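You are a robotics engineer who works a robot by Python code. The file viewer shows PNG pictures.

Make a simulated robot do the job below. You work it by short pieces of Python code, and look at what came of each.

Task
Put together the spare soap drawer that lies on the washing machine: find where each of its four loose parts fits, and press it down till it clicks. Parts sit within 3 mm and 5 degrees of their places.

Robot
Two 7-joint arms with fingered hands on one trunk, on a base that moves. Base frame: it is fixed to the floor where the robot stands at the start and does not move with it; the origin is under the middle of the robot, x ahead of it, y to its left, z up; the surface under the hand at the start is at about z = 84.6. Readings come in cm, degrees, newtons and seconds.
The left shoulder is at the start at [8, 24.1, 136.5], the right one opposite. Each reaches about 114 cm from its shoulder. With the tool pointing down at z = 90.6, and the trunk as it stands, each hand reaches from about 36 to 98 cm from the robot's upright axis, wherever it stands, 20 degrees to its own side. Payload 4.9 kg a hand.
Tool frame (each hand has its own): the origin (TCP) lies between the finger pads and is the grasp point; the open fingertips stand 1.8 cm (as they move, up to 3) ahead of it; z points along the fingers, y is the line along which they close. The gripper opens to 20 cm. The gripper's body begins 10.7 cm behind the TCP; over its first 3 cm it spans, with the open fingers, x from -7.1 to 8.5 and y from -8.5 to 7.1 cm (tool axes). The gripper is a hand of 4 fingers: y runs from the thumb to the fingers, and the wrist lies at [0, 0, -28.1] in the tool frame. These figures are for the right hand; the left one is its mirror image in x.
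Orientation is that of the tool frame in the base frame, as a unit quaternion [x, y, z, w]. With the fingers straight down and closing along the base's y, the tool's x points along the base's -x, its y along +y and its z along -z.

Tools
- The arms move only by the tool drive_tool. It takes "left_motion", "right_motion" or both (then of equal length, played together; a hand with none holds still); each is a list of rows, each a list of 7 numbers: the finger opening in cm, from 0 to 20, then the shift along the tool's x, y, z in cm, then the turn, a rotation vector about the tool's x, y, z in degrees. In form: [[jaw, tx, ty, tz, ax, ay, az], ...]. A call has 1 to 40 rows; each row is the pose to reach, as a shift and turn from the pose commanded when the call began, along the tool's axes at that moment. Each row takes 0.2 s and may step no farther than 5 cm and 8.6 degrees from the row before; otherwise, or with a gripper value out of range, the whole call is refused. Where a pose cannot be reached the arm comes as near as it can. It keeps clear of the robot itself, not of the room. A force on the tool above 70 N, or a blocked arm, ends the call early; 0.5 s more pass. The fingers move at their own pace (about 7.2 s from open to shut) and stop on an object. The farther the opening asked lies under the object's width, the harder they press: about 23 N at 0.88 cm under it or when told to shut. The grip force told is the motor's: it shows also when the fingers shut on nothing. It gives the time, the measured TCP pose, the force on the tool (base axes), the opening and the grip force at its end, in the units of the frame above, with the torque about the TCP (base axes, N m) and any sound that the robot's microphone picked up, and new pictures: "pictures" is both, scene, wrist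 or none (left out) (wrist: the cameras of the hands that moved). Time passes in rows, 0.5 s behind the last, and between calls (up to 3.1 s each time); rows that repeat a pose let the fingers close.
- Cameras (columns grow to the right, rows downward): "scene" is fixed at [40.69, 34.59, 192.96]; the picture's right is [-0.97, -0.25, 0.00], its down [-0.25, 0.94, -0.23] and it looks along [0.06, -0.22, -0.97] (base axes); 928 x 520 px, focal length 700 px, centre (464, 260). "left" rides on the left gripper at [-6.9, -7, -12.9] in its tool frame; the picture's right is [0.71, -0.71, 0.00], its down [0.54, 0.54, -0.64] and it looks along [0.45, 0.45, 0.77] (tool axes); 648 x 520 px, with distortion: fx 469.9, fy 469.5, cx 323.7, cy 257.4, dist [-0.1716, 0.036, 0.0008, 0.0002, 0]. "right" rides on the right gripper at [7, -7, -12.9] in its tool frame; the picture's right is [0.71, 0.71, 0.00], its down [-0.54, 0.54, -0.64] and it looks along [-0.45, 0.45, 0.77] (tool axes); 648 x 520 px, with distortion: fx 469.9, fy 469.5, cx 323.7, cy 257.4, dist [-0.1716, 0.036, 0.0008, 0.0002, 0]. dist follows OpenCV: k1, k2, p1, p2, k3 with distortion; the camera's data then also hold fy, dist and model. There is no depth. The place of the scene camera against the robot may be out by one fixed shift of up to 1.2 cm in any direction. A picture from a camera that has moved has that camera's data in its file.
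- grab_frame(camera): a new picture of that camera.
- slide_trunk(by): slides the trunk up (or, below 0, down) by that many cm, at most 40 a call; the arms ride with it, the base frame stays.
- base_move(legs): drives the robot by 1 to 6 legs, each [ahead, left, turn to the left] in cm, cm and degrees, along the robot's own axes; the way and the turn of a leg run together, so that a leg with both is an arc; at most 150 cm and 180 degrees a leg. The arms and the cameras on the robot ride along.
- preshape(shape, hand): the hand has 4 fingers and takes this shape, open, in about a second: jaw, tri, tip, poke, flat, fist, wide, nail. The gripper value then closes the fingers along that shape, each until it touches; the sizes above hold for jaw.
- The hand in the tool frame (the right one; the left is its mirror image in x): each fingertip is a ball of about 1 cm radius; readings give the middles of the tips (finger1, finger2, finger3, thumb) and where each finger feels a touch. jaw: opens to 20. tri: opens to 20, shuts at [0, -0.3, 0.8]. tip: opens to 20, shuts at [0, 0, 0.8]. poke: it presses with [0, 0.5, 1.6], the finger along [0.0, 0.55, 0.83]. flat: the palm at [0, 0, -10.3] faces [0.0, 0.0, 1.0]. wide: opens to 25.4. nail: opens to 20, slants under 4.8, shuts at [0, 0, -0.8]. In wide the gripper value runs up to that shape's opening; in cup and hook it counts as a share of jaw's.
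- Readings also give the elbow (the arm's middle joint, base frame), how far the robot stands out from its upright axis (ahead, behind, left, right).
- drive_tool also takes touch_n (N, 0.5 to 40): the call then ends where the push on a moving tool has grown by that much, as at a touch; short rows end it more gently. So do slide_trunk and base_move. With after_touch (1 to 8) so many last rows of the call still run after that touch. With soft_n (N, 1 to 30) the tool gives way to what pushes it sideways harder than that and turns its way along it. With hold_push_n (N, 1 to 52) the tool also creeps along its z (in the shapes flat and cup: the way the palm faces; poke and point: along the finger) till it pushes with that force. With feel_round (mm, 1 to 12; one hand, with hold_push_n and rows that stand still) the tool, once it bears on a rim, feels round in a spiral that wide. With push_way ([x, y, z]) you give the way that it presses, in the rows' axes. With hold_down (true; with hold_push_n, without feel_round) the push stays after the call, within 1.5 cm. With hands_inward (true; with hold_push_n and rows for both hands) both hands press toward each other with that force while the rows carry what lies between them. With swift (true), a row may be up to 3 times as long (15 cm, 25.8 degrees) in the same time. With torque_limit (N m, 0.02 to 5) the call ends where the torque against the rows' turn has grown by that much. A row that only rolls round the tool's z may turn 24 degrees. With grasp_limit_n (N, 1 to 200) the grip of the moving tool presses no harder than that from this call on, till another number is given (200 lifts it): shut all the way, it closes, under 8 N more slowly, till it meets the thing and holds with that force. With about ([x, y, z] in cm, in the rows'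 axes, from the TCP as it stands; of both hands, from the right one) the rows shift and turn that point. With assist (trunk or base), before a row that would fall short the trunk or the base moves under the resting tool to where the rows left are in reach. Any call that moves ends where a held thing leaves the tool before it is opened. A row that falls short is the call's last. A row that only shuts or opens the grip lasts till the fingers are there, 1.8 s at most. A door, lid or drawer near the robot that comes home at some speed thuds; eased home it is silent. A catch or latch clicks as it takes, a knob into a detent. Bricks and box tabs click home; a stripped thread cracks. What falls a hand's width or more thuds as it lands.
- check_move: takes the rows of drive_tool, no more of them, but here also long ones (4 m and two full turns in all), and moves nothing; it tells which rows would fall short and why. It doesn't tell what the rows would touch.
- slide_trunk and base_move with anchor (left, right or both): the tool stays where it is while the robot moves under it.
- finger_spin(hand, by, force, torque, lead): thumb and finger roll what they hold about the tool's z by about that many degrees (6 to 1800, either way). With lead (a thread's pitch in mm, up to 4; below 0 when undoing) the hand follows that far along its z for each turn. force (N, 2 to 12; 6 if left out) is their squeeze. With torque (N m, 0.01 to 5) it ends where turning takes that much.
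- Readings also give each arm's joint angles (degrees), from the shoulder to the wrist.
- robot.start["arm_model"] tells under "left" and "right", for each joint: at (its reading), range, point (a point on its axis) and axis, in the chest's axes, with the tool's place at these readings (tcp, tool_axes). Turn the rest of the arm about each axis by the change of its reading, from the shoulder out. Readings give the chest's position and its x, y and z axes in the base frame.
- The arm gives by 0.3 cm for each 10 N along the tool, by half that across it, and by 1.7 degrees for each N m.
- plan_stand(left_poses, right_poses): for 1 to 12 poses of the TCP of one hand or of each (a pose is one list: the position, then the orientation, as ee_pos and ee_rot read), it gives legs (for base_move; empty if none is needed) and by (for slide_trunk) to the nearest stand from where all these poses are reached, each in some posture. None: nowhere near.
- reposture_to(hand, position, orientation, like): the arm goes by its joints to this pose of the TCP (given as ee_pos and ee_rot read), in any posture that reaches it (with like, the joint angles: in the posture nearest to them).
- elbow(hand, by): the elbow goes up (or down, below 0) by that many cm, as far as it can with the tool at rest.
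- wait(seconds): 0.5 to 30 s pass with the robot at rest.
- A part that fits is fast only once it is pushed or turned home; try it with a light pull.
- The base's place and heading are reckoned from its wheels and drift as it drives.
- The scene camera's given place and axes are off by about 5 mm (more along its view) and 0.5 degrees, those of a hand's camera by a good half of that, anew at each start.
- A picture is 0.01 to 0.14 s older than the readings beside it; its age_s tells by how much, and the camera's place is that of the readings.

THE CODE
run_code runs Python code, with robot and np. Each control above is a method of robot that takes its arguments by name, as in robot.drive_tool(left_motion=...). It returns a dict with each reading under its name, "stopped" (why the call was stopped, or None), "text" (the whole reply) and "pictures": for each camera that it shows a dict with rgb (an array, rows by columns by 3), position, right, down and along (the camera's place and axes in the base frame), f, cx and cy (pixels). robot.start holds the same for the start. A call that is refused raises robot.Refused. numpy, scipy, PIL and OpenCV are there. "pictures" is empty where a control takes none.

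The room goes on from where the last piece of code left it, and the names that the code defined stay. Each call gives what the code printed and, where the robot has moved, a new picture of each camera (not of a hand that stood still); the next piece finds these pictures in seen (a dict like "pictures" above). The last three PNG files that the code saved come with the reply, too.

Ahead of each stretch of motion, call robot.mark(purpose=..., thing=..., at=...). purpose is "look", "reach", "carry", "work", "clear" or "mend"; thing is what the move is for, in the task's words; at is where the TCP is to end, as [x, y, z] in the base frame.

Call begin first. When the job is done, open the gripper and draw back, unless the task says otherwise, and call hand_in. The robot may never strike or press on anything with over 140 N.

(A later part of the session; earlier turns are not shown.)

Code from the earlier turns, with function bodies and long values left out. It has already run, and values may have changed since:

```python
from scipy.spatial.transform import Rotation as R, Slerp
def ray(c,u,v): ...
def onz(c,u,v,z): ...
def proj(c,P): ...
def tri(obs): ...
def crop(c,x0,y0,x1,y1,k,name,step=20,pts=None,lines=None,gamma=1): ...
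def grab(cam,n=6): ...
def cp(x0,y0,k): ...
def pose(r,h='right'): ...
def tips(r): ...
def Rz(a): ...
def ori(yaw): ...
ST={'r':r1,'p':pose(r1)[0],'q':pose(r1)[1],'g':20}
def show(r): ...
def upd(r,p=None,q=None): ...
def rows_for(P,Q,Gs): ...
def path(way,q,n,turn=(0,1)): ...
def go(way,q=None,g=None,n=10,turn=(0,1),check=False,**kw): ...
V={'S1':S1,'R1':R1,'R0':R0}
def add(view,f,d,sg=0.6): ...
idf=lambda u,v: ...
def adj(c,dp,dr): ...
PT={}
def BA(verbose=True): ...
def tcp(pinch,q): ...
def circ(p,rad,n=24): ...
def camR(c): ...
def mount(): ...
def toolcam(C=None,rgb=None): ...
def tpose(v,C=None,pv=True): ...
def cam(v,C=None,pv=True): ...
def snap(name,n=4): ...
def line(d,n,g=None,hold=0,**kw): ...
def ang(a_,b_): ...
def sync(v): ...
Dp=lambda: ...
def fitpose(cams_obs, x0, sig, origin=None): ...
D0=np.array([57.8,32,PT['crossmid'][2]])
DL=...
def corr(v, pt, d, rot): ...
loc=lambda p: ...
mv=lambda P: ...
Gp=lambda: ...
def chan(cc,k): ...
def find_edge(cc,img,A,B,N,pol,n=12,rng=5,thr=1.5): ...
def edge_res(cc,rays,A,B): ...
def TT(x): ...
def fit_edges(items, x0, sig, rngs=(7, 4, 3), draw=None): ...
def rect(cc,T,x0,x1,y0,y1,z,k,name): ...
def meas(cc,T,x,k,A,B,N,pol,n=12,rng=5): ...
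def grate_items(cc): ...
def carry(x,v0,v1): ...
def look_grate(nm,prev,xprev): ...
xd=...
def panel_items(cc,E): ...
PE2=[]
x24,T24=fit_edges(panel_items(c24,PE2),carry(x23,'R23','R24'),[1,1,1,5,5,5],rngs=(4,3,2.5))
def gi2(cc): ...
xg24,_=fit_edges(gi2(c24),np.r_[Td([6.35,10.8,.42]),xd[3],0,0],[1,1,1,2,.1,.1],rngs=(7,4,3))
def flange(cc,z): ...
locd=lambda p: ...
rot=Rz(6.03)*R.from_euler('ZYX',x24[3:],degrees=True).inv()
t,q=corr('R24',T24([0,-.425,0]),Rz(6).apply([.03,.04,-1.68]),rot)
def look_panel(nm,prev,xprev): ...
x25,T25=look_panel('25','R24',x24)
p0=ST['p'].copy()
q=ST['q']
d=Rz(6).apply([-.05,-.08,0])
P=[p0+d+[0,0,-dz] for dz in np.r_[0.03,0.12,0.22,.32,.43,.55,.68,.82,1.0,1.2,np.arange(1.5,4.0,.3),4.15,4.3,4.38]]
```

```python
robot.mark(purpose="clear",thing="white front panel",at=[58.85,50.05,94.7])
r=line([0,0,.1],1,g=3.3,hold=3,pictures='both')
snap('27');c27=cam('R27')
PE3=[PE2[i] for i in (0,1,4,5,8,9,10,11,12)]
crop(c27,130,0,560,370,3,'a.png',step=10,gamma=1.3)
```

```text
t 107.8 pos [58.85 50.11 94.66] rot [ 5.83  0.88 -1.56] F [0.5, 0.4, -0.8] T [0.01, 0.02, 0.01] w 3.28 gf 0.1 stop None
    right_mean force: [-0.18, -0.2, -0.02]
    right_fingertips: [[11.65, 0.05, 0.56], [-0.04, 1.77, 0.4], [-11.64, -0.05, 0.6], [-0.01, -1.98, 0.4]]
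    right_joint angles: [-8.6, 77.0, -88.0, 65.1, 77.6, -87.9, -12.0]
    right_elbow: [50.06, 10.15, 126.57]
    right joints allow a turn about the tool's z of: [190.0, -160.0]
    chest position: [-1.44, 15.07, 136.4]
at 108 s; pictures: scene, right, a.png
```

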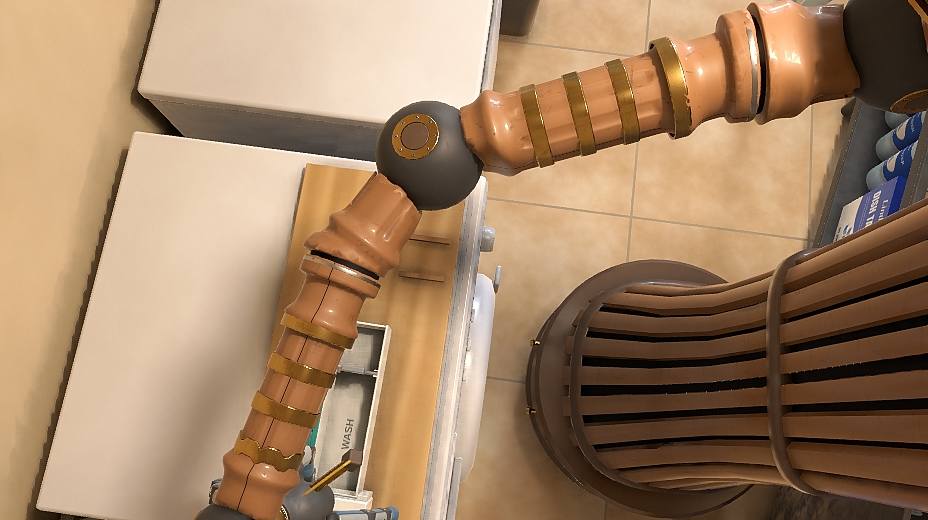

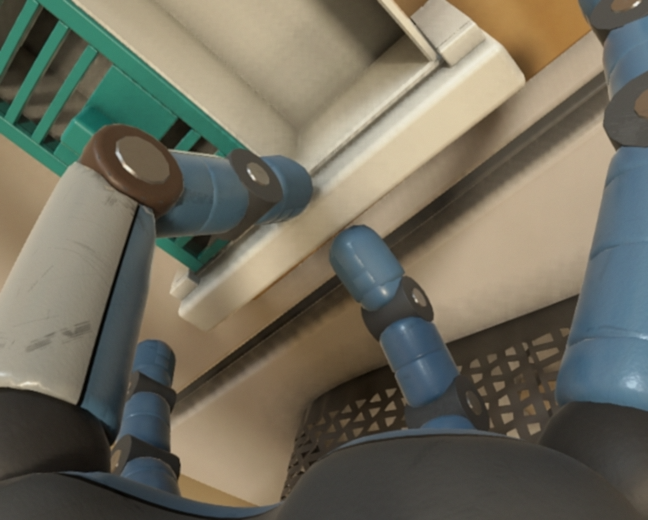

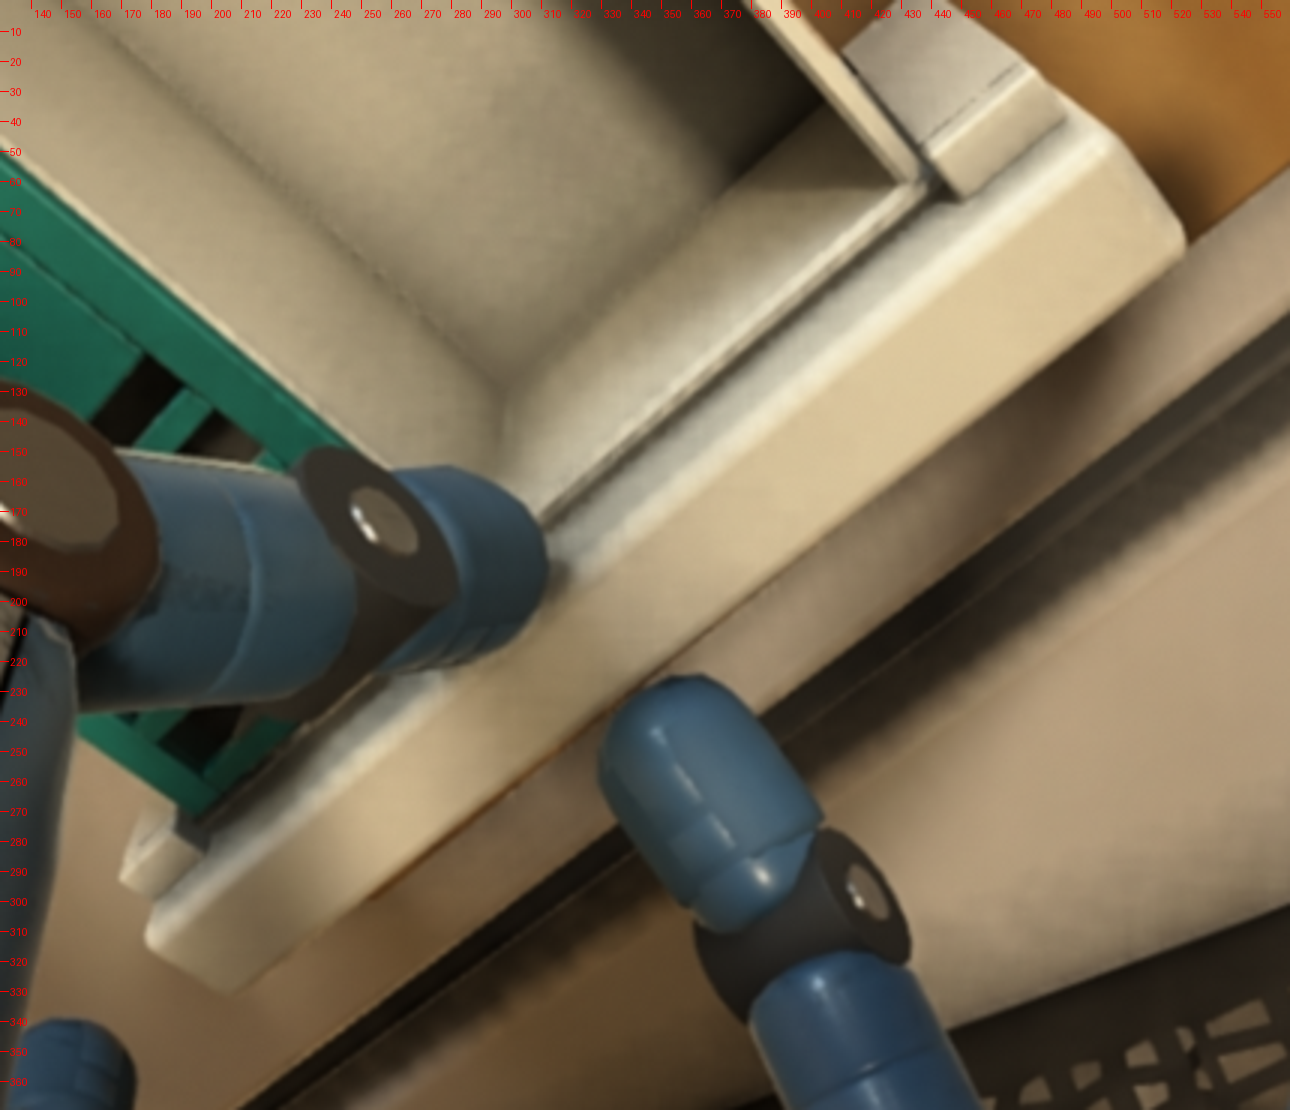

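```python
f27=cp(130,0,3)
x27,T27=fitpose([(c27,np.array(l),f27(*p)) for l,p in [((-6.56,-.9,5.62),(929,160)),((-7.92,-.9,5.62),(1036,72)),((-6.56,-.93,0),(842,50)),((7.92,-.92,5.62),(119,877)),((6.56,-.92,5.62),(173,830))]],[58.8,49.35,87.7,6,0,0],[1,1,1,1,2,1])
print(locd(x27[:3]))
robot.mark(purpose="work",thing="white front panel",at=[58.85,50.1,95.3])
p0=ST['p'].copy();q=ST['q']
P=[p0+[0,0,dz] for dz in(.5,1.05,1.4,1.5,1.5,1.5)];ST['g']=0
r=upd(robot.drive_tool(right_motion=rows_for(P,[q]*6,[3.3,2.8,2.2,1.5,0,0]),grasp_limit_n=15),P[-1],q)
```

```text
pose [58.84 49.2  87.45  5.78 -0.12 -1.27] sd [0.03 0.03 0.05 0.15 0.34 0.33] res [ 0.2  0.  -0.4 -0.1  0.3  0.1  0.3  0.3 -0.3 -0.2]
[ 2.93 17.27 -4.91]
t 110.8 pos [58.76 50.07 96.04] rot [ 5.83  0.88 -1.56] F [-0.1, 0.3, -0.3] T [0.03, -0.02, 0.0] w 0.0 gf 2.5 stop None
    right_mean force: [-0.2, -0.3, 0.03]
    right_fingertips: [[13.57, 0.03, -0.36], [-0.05, 0.73, 0.94], [-13.51, -0.01, -0.43], [0.1, -0.8, 0.76]]
    right_joint angles: [-8.2, 77.8, -87.2, 66.0, 77.9, -89.1, -11.7]
    right_elbow: [50.52, 9.87, 126.96]
    right joints allow a turn about the tool's z of: [190.0, -160.0]
    chest position: [-1.43, 15.07, 136.4]
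at 111 s; pictures: scene, right
```

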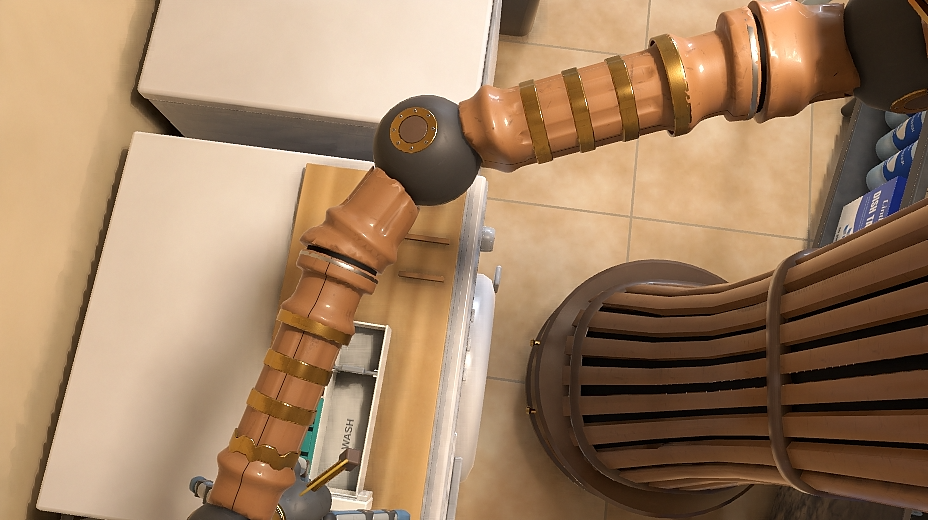

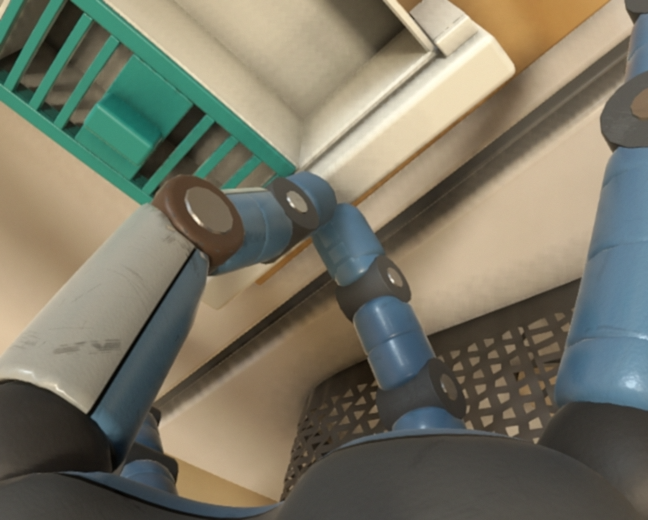

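```python
r=line([0,0,-1.6],11,hold=2,touch_n=25)
snap('28');c28=cam('R28')
crop(c28,330,0,550,160,5.5,'a.png',step=10,gamma=1.3)
```

```text
t 113.7 pos [58.88 50.21 95.66] rot [ 5.84  0.44 -1.81] F [-1.1, -1.5, 24.8] T [-0.08, -0.02, -0.01] w 0.0 gf 15.3 stop None
    right_mean force: [-1.16, -1.75, 24.68]
    right_fingertips: [[11.62, -0.02, 0.59], [-0.08, 0.36, 0.59], [-11.63, -0.07, 0.68], [-0.05, -0.95, 0.91]]
    right_joint angles: [-9.0, 77.4, -87.2, 64.7, 77.3, -88.9, -12.1]
    right_elbow: [50.06, 10.34, 127.0]
    right joints allow a turn about the tool's z of: [190.0, -160.0]
    chest position: [-1.67, 15.1, 136.43]
    heard: snap
at 114 s; pictures: scene, right, a.png
```

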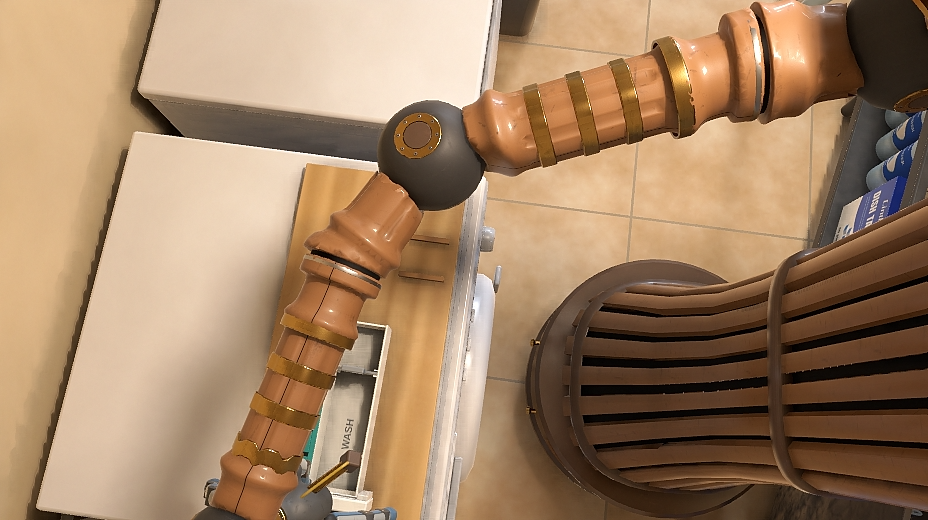

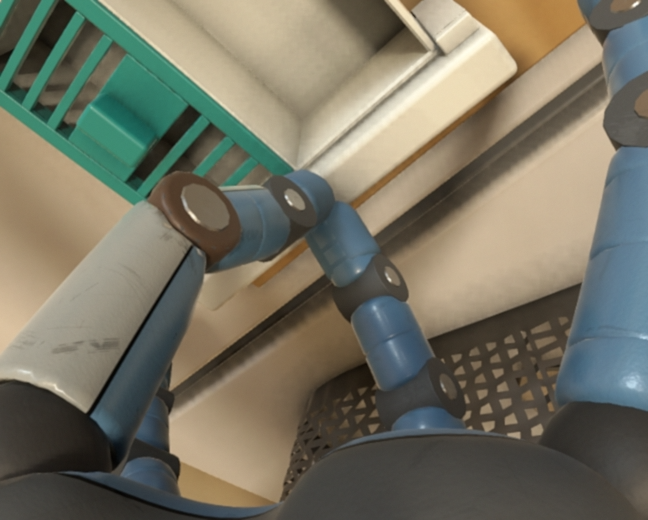

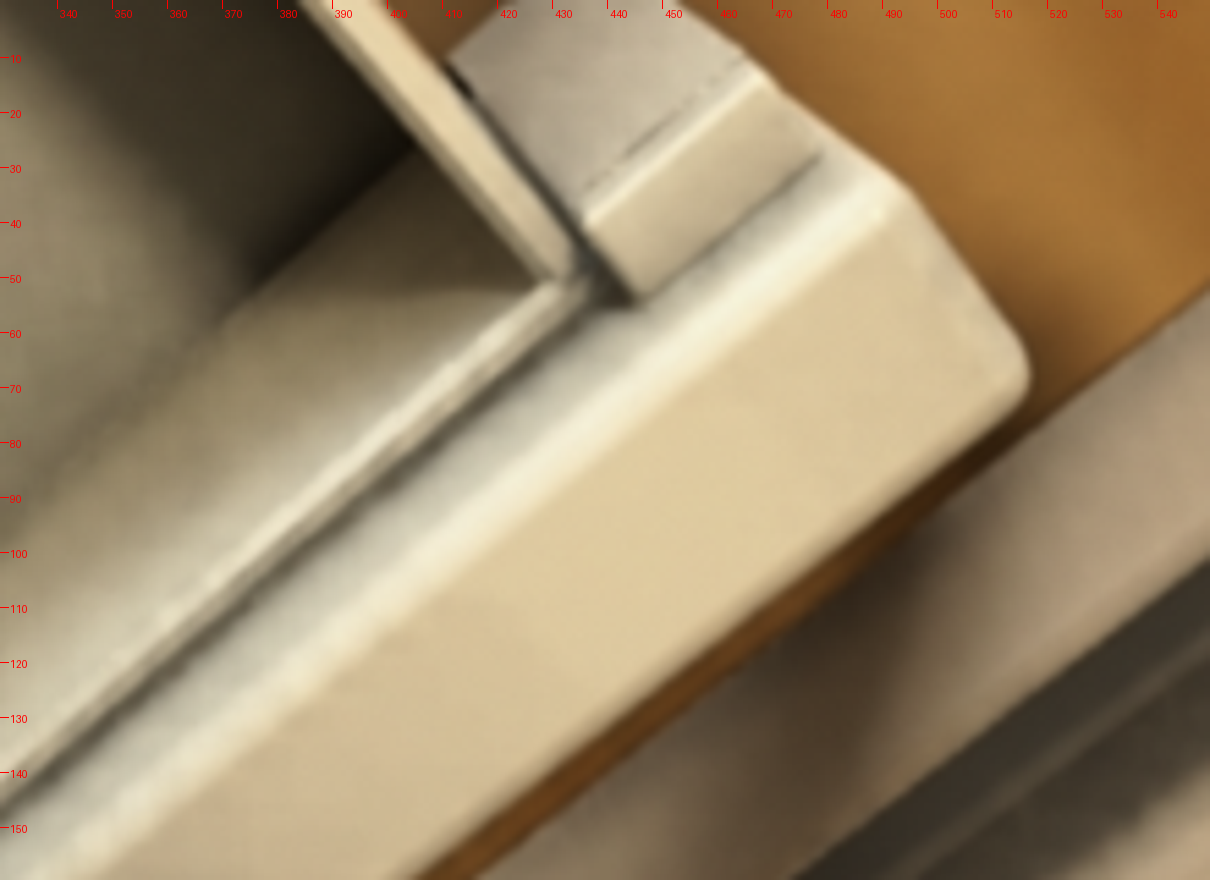

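```python
robot.mark(purpose="clear",thing="soap drawer",at=[64,24,110])
r=go([ST['p']+[0,0,5],ST['p']+[0,0,11],[64,24,110]],ori(6),[0]*5+[13]*21,n=26,turn=(.3,1))
snap('29',6);c29=cam('R29')
crop(V['S29'],240,305,410,520,6,'a.png')
crop(c29,300,20,620,320,4,'b.png')
print(r['text'])
```

```text
t 119.3 pos [ 63.98  24.13 110.12] rot [6.31 0.   0.  ] F [-0.4, -0.5, -0.4] T [0.01, 0.03, 0.01] w 12.98 gf 0.1 stop None
    right_fingertips: [[14.58, -0.02, -1.18], [0.06, 7.44, 0.79], [-14.55, -0.04, -1.28], [-0.04, -7.45, 0.77]]
    right_joint angles: [26.0, 83.5, -81.5, 99.4, 84.9, -99.2, -14.0]
    right_elbow: [53.97, -16.33, 132.01]
    right joints allow a turn about the tool's z of: [190.0, -150.0]
    chest position: [-1.33, 15.0, 136.4]
time_s: 119.3
left_ee_pos: [18.05, 88.05, 119.57]
left_ee_rot: [-0.086, 0.996, -0.001, -0.001]
left_contact_force: [-0.1, -0.2, -0.7]
left_wrist_torque: [-0.01, -0.01, -0.03]
left_grip_width: 20.0
left_gripper_force: 0.0
left_shape: jaw
left_fingertips: [[-11.03, -0.05, 0.9], [-0.01, 10.99, 0.82], [11.07, -0.03, 0.85], [-0.01, -11.02, 0.78]]
left_joint angles: [4.8, 104.3, 84.2, 117.5, -105.2, -88.6, -32.9]
left_elbow: [42.55, 54.65, 147.6]
right_ee_pos: [63.98, 24.13, 110.12]
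right_ee_rot: [-0.055, 0.998, 0.0, 0.0]
right_contact_force: [-0.4, -0.5, -0.4]
right_wrist_torque: [0.01, 0.03, 0.01]
right_grip_width: 12.98
right_gripper_force: 0.1
right_shape: tip
right_fingertips: [[14.58, -0.02, -1.18], [0.06, 7.44, 0.79], [-14.55, -0.04, -1.28], [-0.04, -7.45, 0.77]]
right_joint angles: [26.0, 83.5, -81.5, 99.4, 84.9, -99.2, -14.0]
right_elbow: [53.97, -16.33, 132.01]
right joints allow a turn about the tool's z of: [190.0, -150.0]
trunk travel left (down, up): [-38.3, 45.7]
robot x, y, heading: [-1.9, 14.49, 10.0]
stands out: [82.6, 30.0, 80.9, 47.5]
chest position: [-1.33, 15.0, 136.4]
chest axes: [[0.9851, 0.1718, -0.0048], [-0.1718, 0.9851, -0.0012], [0.0046, 0.002, 1.0]]
at 119 s; pictures: scene, right, a.png, b.png
```

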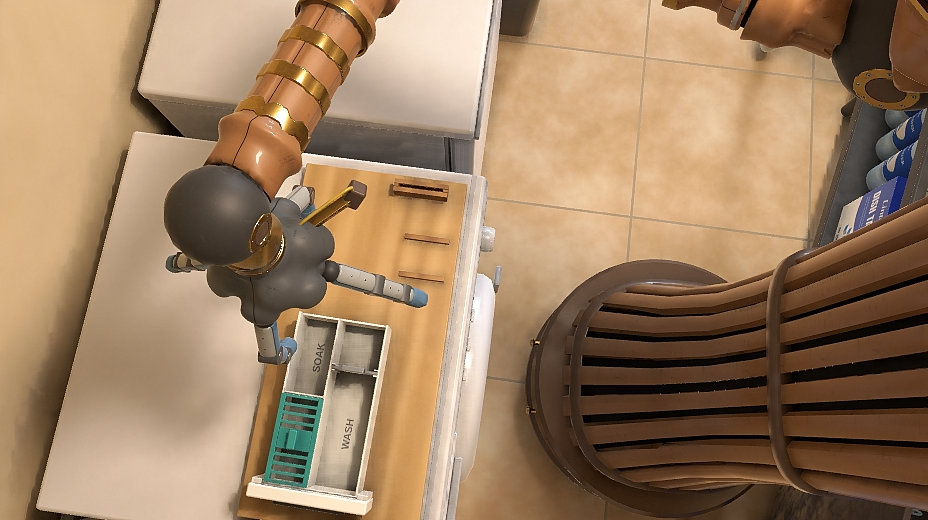

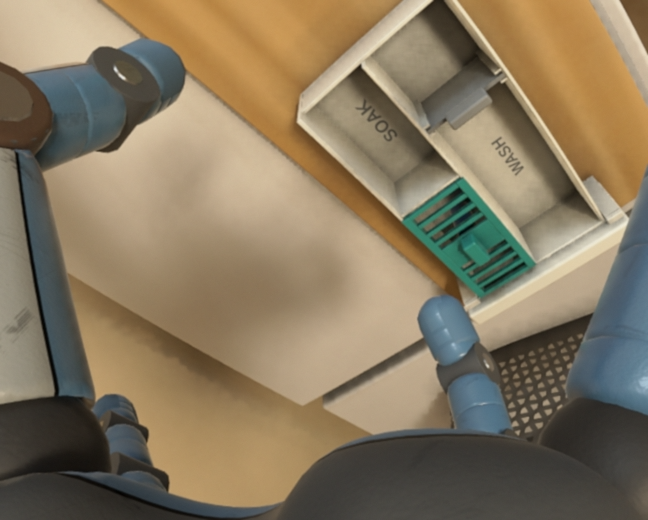

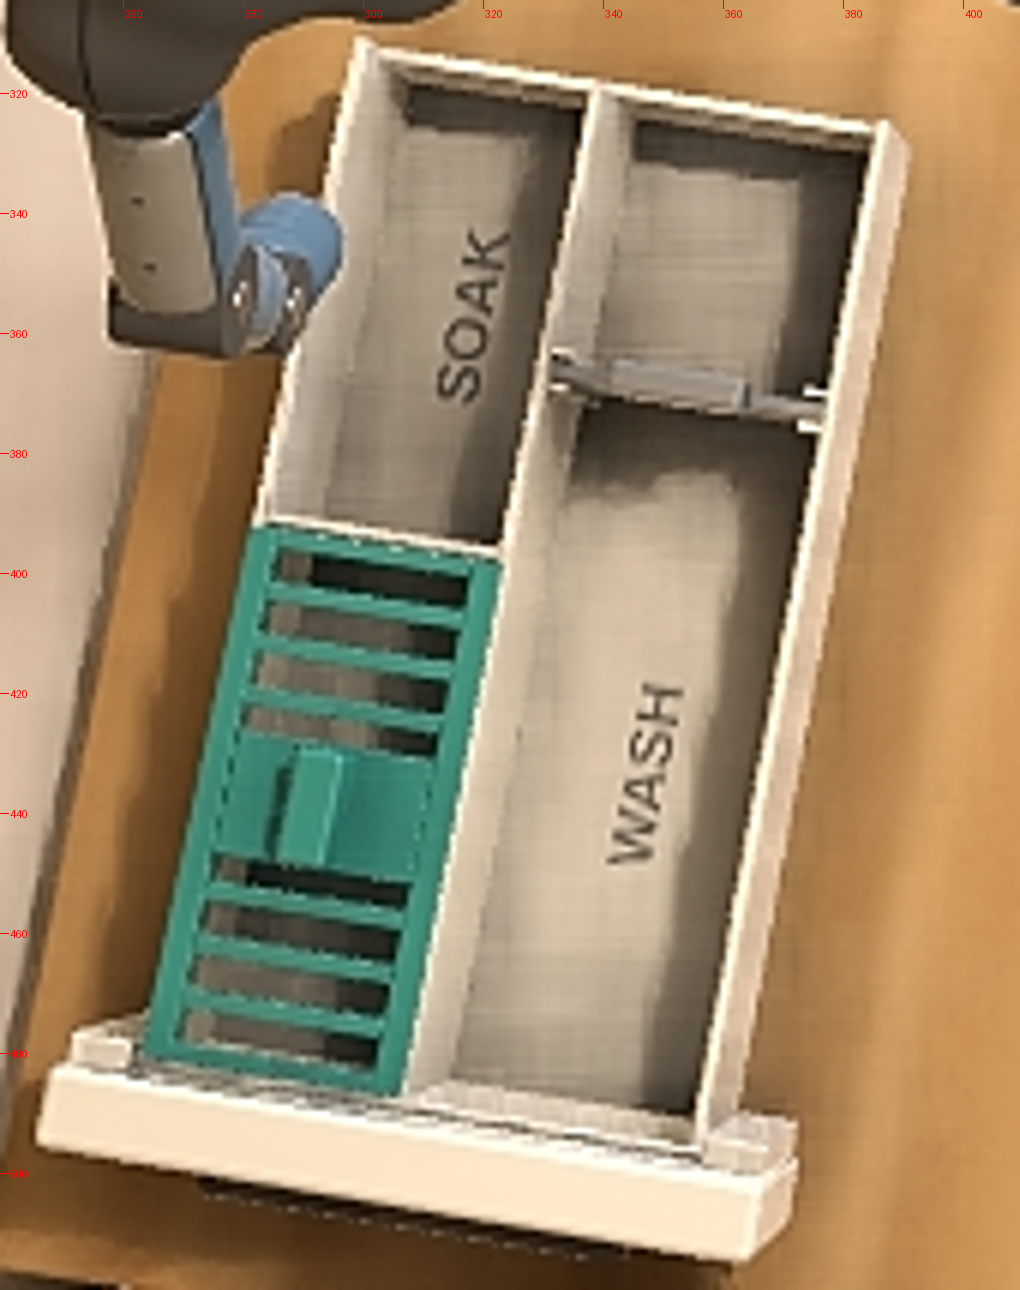

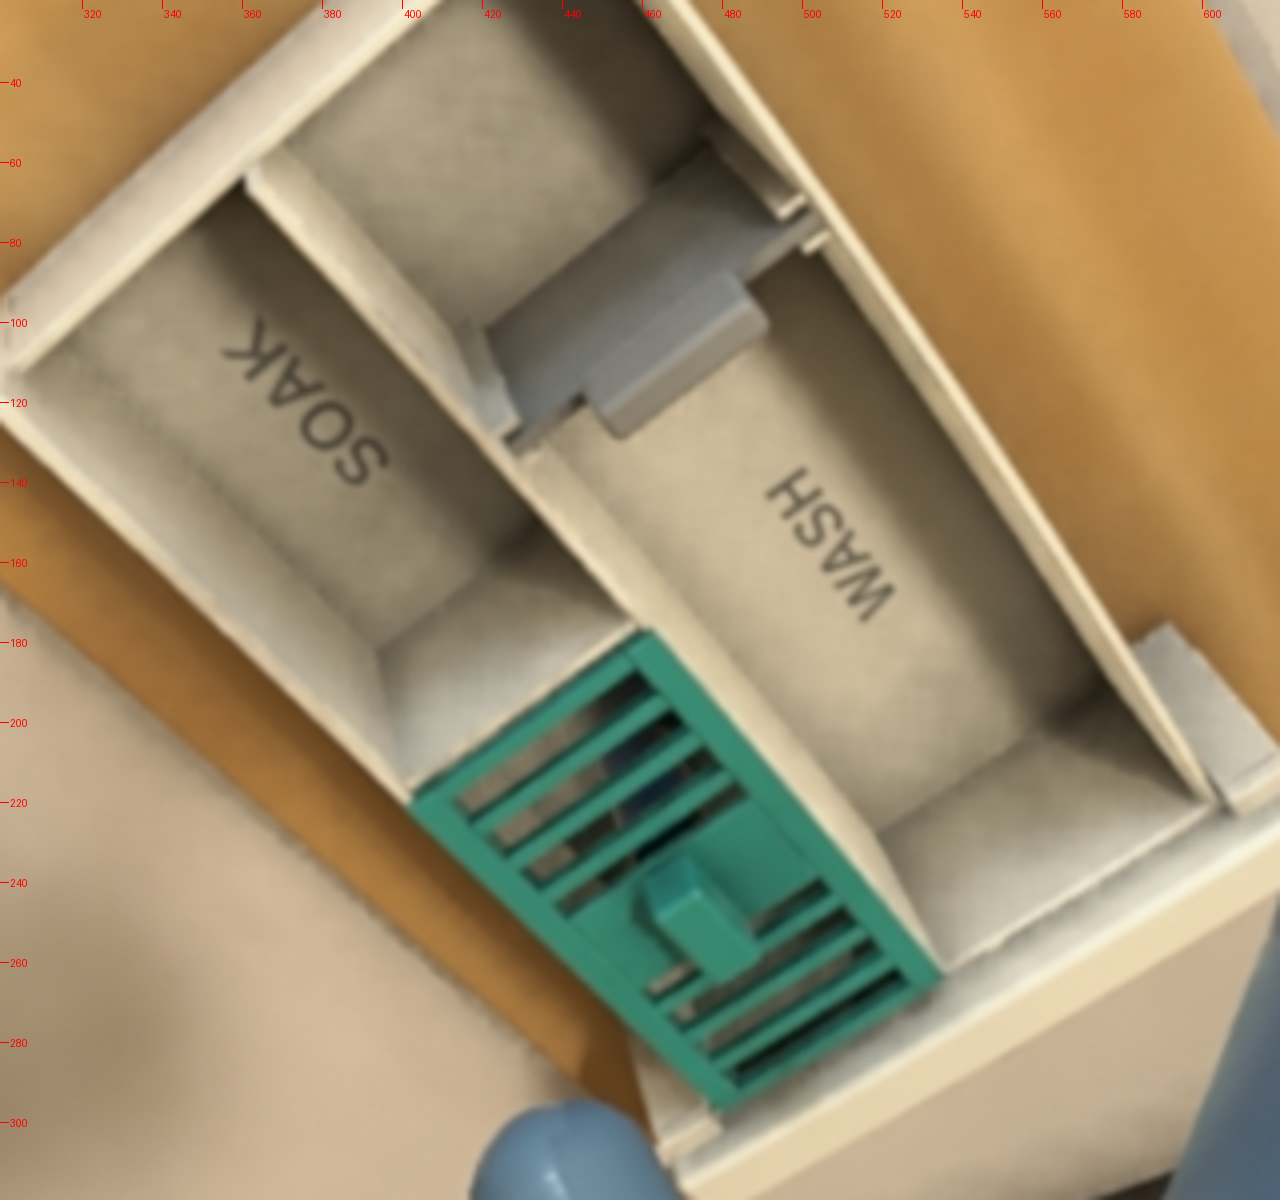

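```python
fs2=cp(240,305,6);fr=cp(300,20,4);cs=cam('S')
xe,Te=fitpose([(cs,DL[n],fs2(*p)) for n,p in {'backfar':(358,36),'backnear':(893,122),'crossmid':(507,551),'crossfar':(260,517),'midfront':(408,1103)}.items()],xd,[1,1,.02,2,.05,.05])
le=lambda p:Rz(-xe[3]).apply(p-xe[:3])
for n,ps,pr in [('near hook cap',(711,1141),(1226,795)),('far hook cap',(73,1033),(662,1157)),('near hook foot',(797,1124),(1168,622)),('grate back far',(251,522),(408,805)),('grate back near',(503,560),(650,630)),('grate front near',(402,1098),(945,976)),('grate front far',(141,1058),(722,1113)),('divider tab',(741,408),(772,324))]:
    P,e=tri([(cs,*fs2(*ps)),(c29,*fr(*pr))]);print(n,le(P),e)
print('drawer shift',xe[:2]-D0[:2],xe[3]-6.85,'board below rim',PT['bc'][2]-xe[2])
```

```text
pose [57.69 31.54 92.36  5.86 -0.    0.  ] sd [0.05 0.05 0.02 0.25 0.05 0.05] res [-0.2  0.3 -0.2 -0.7  0.3  0.6  0.9  0.2 -0.8 -0.4]
near hook cap [-3.64 16.67  0.13] [0.02, 0.02]
far hook cap [10.96 16.44  0.89] [0.05, 0.05]
near hook foot [-4.93 16.64 -5.47] [0.01, 0.01]
grate back far [9.4  4.73 0.36] [0.04, 0.04]
grate back near [3.48 4.7  0.34] [0.01, 0.01]
grate front near [ 3.44 16.79  0.21] [0.01, 0.01]
grate front far [ 9.43 16.82  0.3 ] [0.0, 0.0]
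divider tab [-1.55  0.47  1.51] [0.0, 0.0]
drawer shift [-0.11 -0.46] -0.9934807457566448 board below rim -5.197593674257249
at 119 s; pictures: none, as the robot has not moved
```

```python
xs=np.r_[Te([2.93,17.36,-5.18]),6.0,0,0];Ts=TT(xs)
def plines(T):
    L=[]
    for sg in(-1,1):
        L.append([T([sg*6.56,-.28,5.62]),T([sg*6.56,-.92,5.62]),T([sg*7.92,-.92,5.62]),T([sg*7.92,-.28,5.62])])
        L.append([T([sg*7.92,-.92,5.62]),T([sg*7.92,-.92,0]),T([sg*6.56,-.92,0])])
    L.append([T([-8.1,-.2,6.3]),T([-8.1,1.5,6.3]),T([8.1,1.5,6.3]),T([8.1,-.2,6.3])])
    return L
it=[(c29,'blue',[-5,1.46,6.3],[7.5,1.46,6.3],[0,1,0],-1,20),(c29,'gray',[-7.92,-.92,.5],[-7.92,-.92,4.5],[-1,0,0],-1,8),(c29,'blue',[-7.8,-.92,0],[-7.1,-.92,0],[0,-1,0],-1,4),(c29,'blue',[7.92,-.92,.8],[7.92,-.92,4.5],[1,0,0],-1,8),
(cam('S29'),'blue',[-7.5,1.58,6.2],[7.5,1.58,6.2],[0,1,0],-1,20),(cam('S29'),'blue',[8.15,.2,6.2],[8.15,1.2,6.2],[1,0,0],-1,4)]
xf,Tf=fit_edges(it,xs,[1,1,1,3,5,1],rngs=(5,3,3))
print('panel in drawer frame',le(xf[:3]),'ends',le(Tf([-7.9,0,0])),le(Tf([7.9,0,0])))
crop(c29,440,160,640,330,6,'a.png',lines=plines(Ts),step=10)
crop(cam('S29'),240,465,380,520,9,'b.png',lines=plines(Ts),step=10)
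```

```text
pose [58.92 48.79 87.41  5.45 -0.28 -3.12] sd [0.03 0.07 0.03 0.24 0.31 0.65] n 70 med 0.11229238545358143
[(20, 0.0), (8, -0.7), (4, -0.1), (8, 0.7), (20, -0.1), (4, 0.3)]
panel in drawer frame [ 2.99 17.03 -4.96] ends [-4.91 17.08 -5.  ] [10.89 16.97 -4.92]
at 119 s; pictures: a.png, b.png
```

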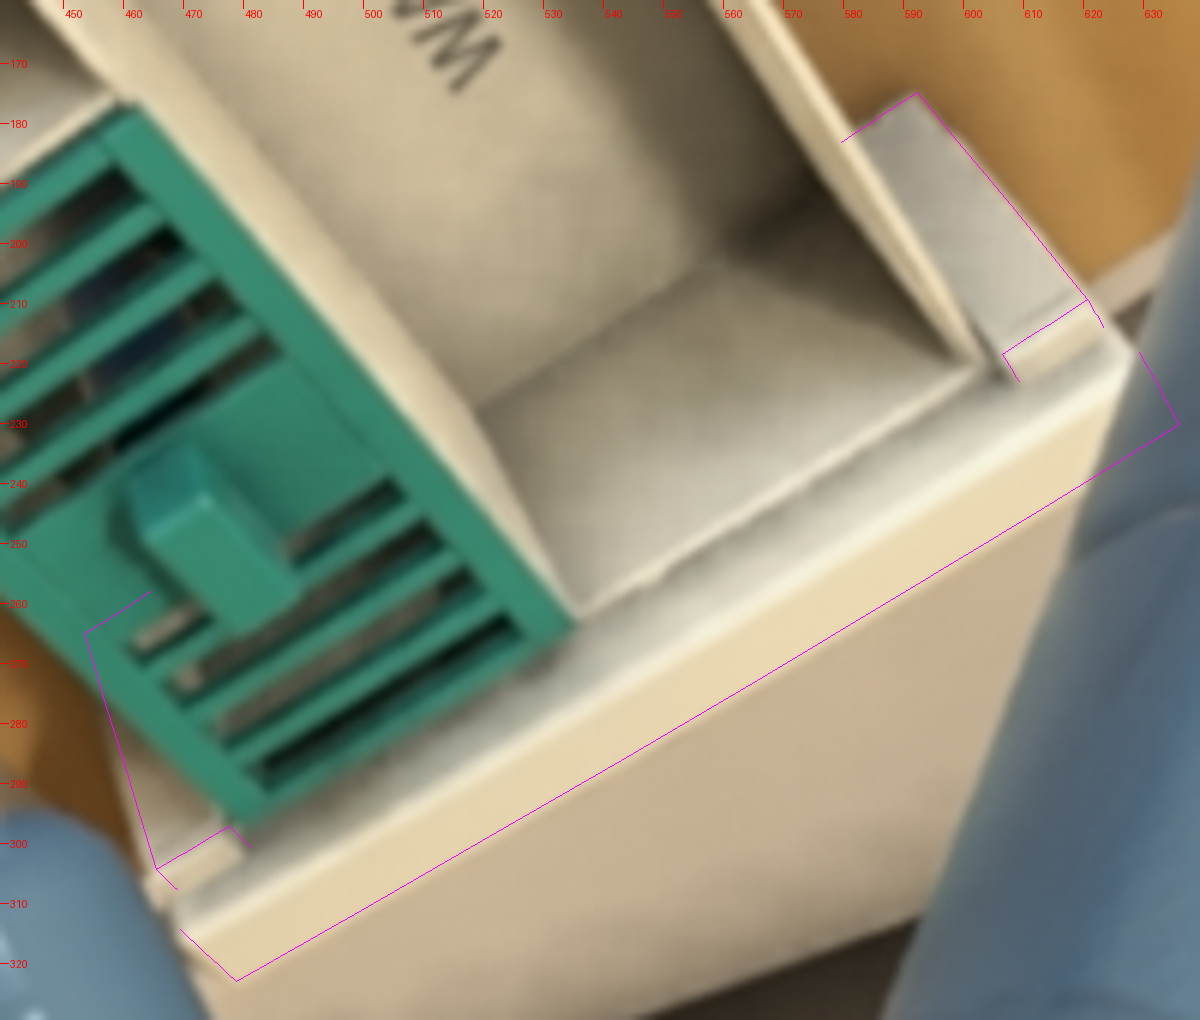

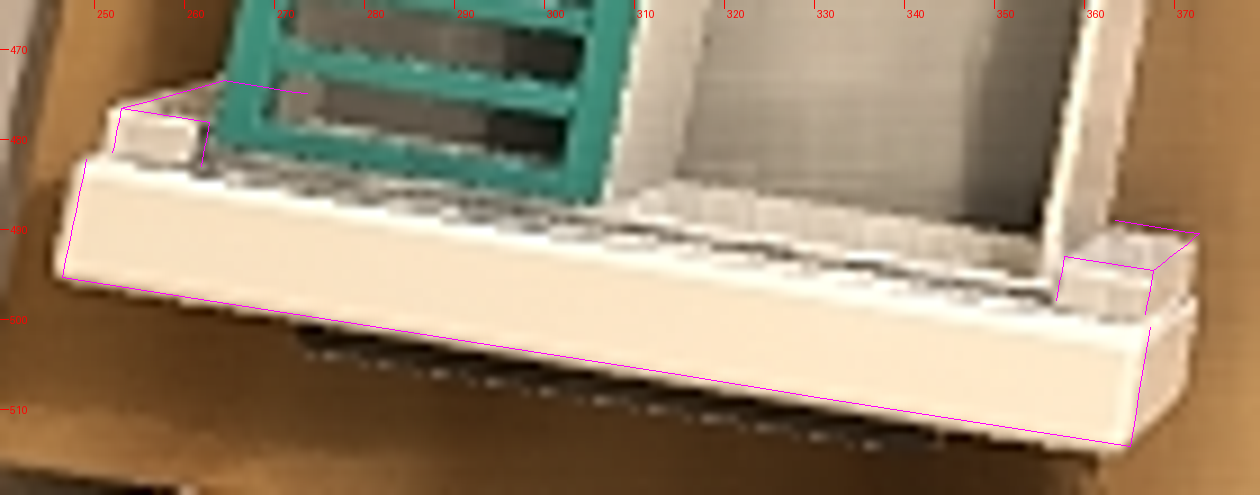

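Request:
hand_in()

```text
Handed in.
```

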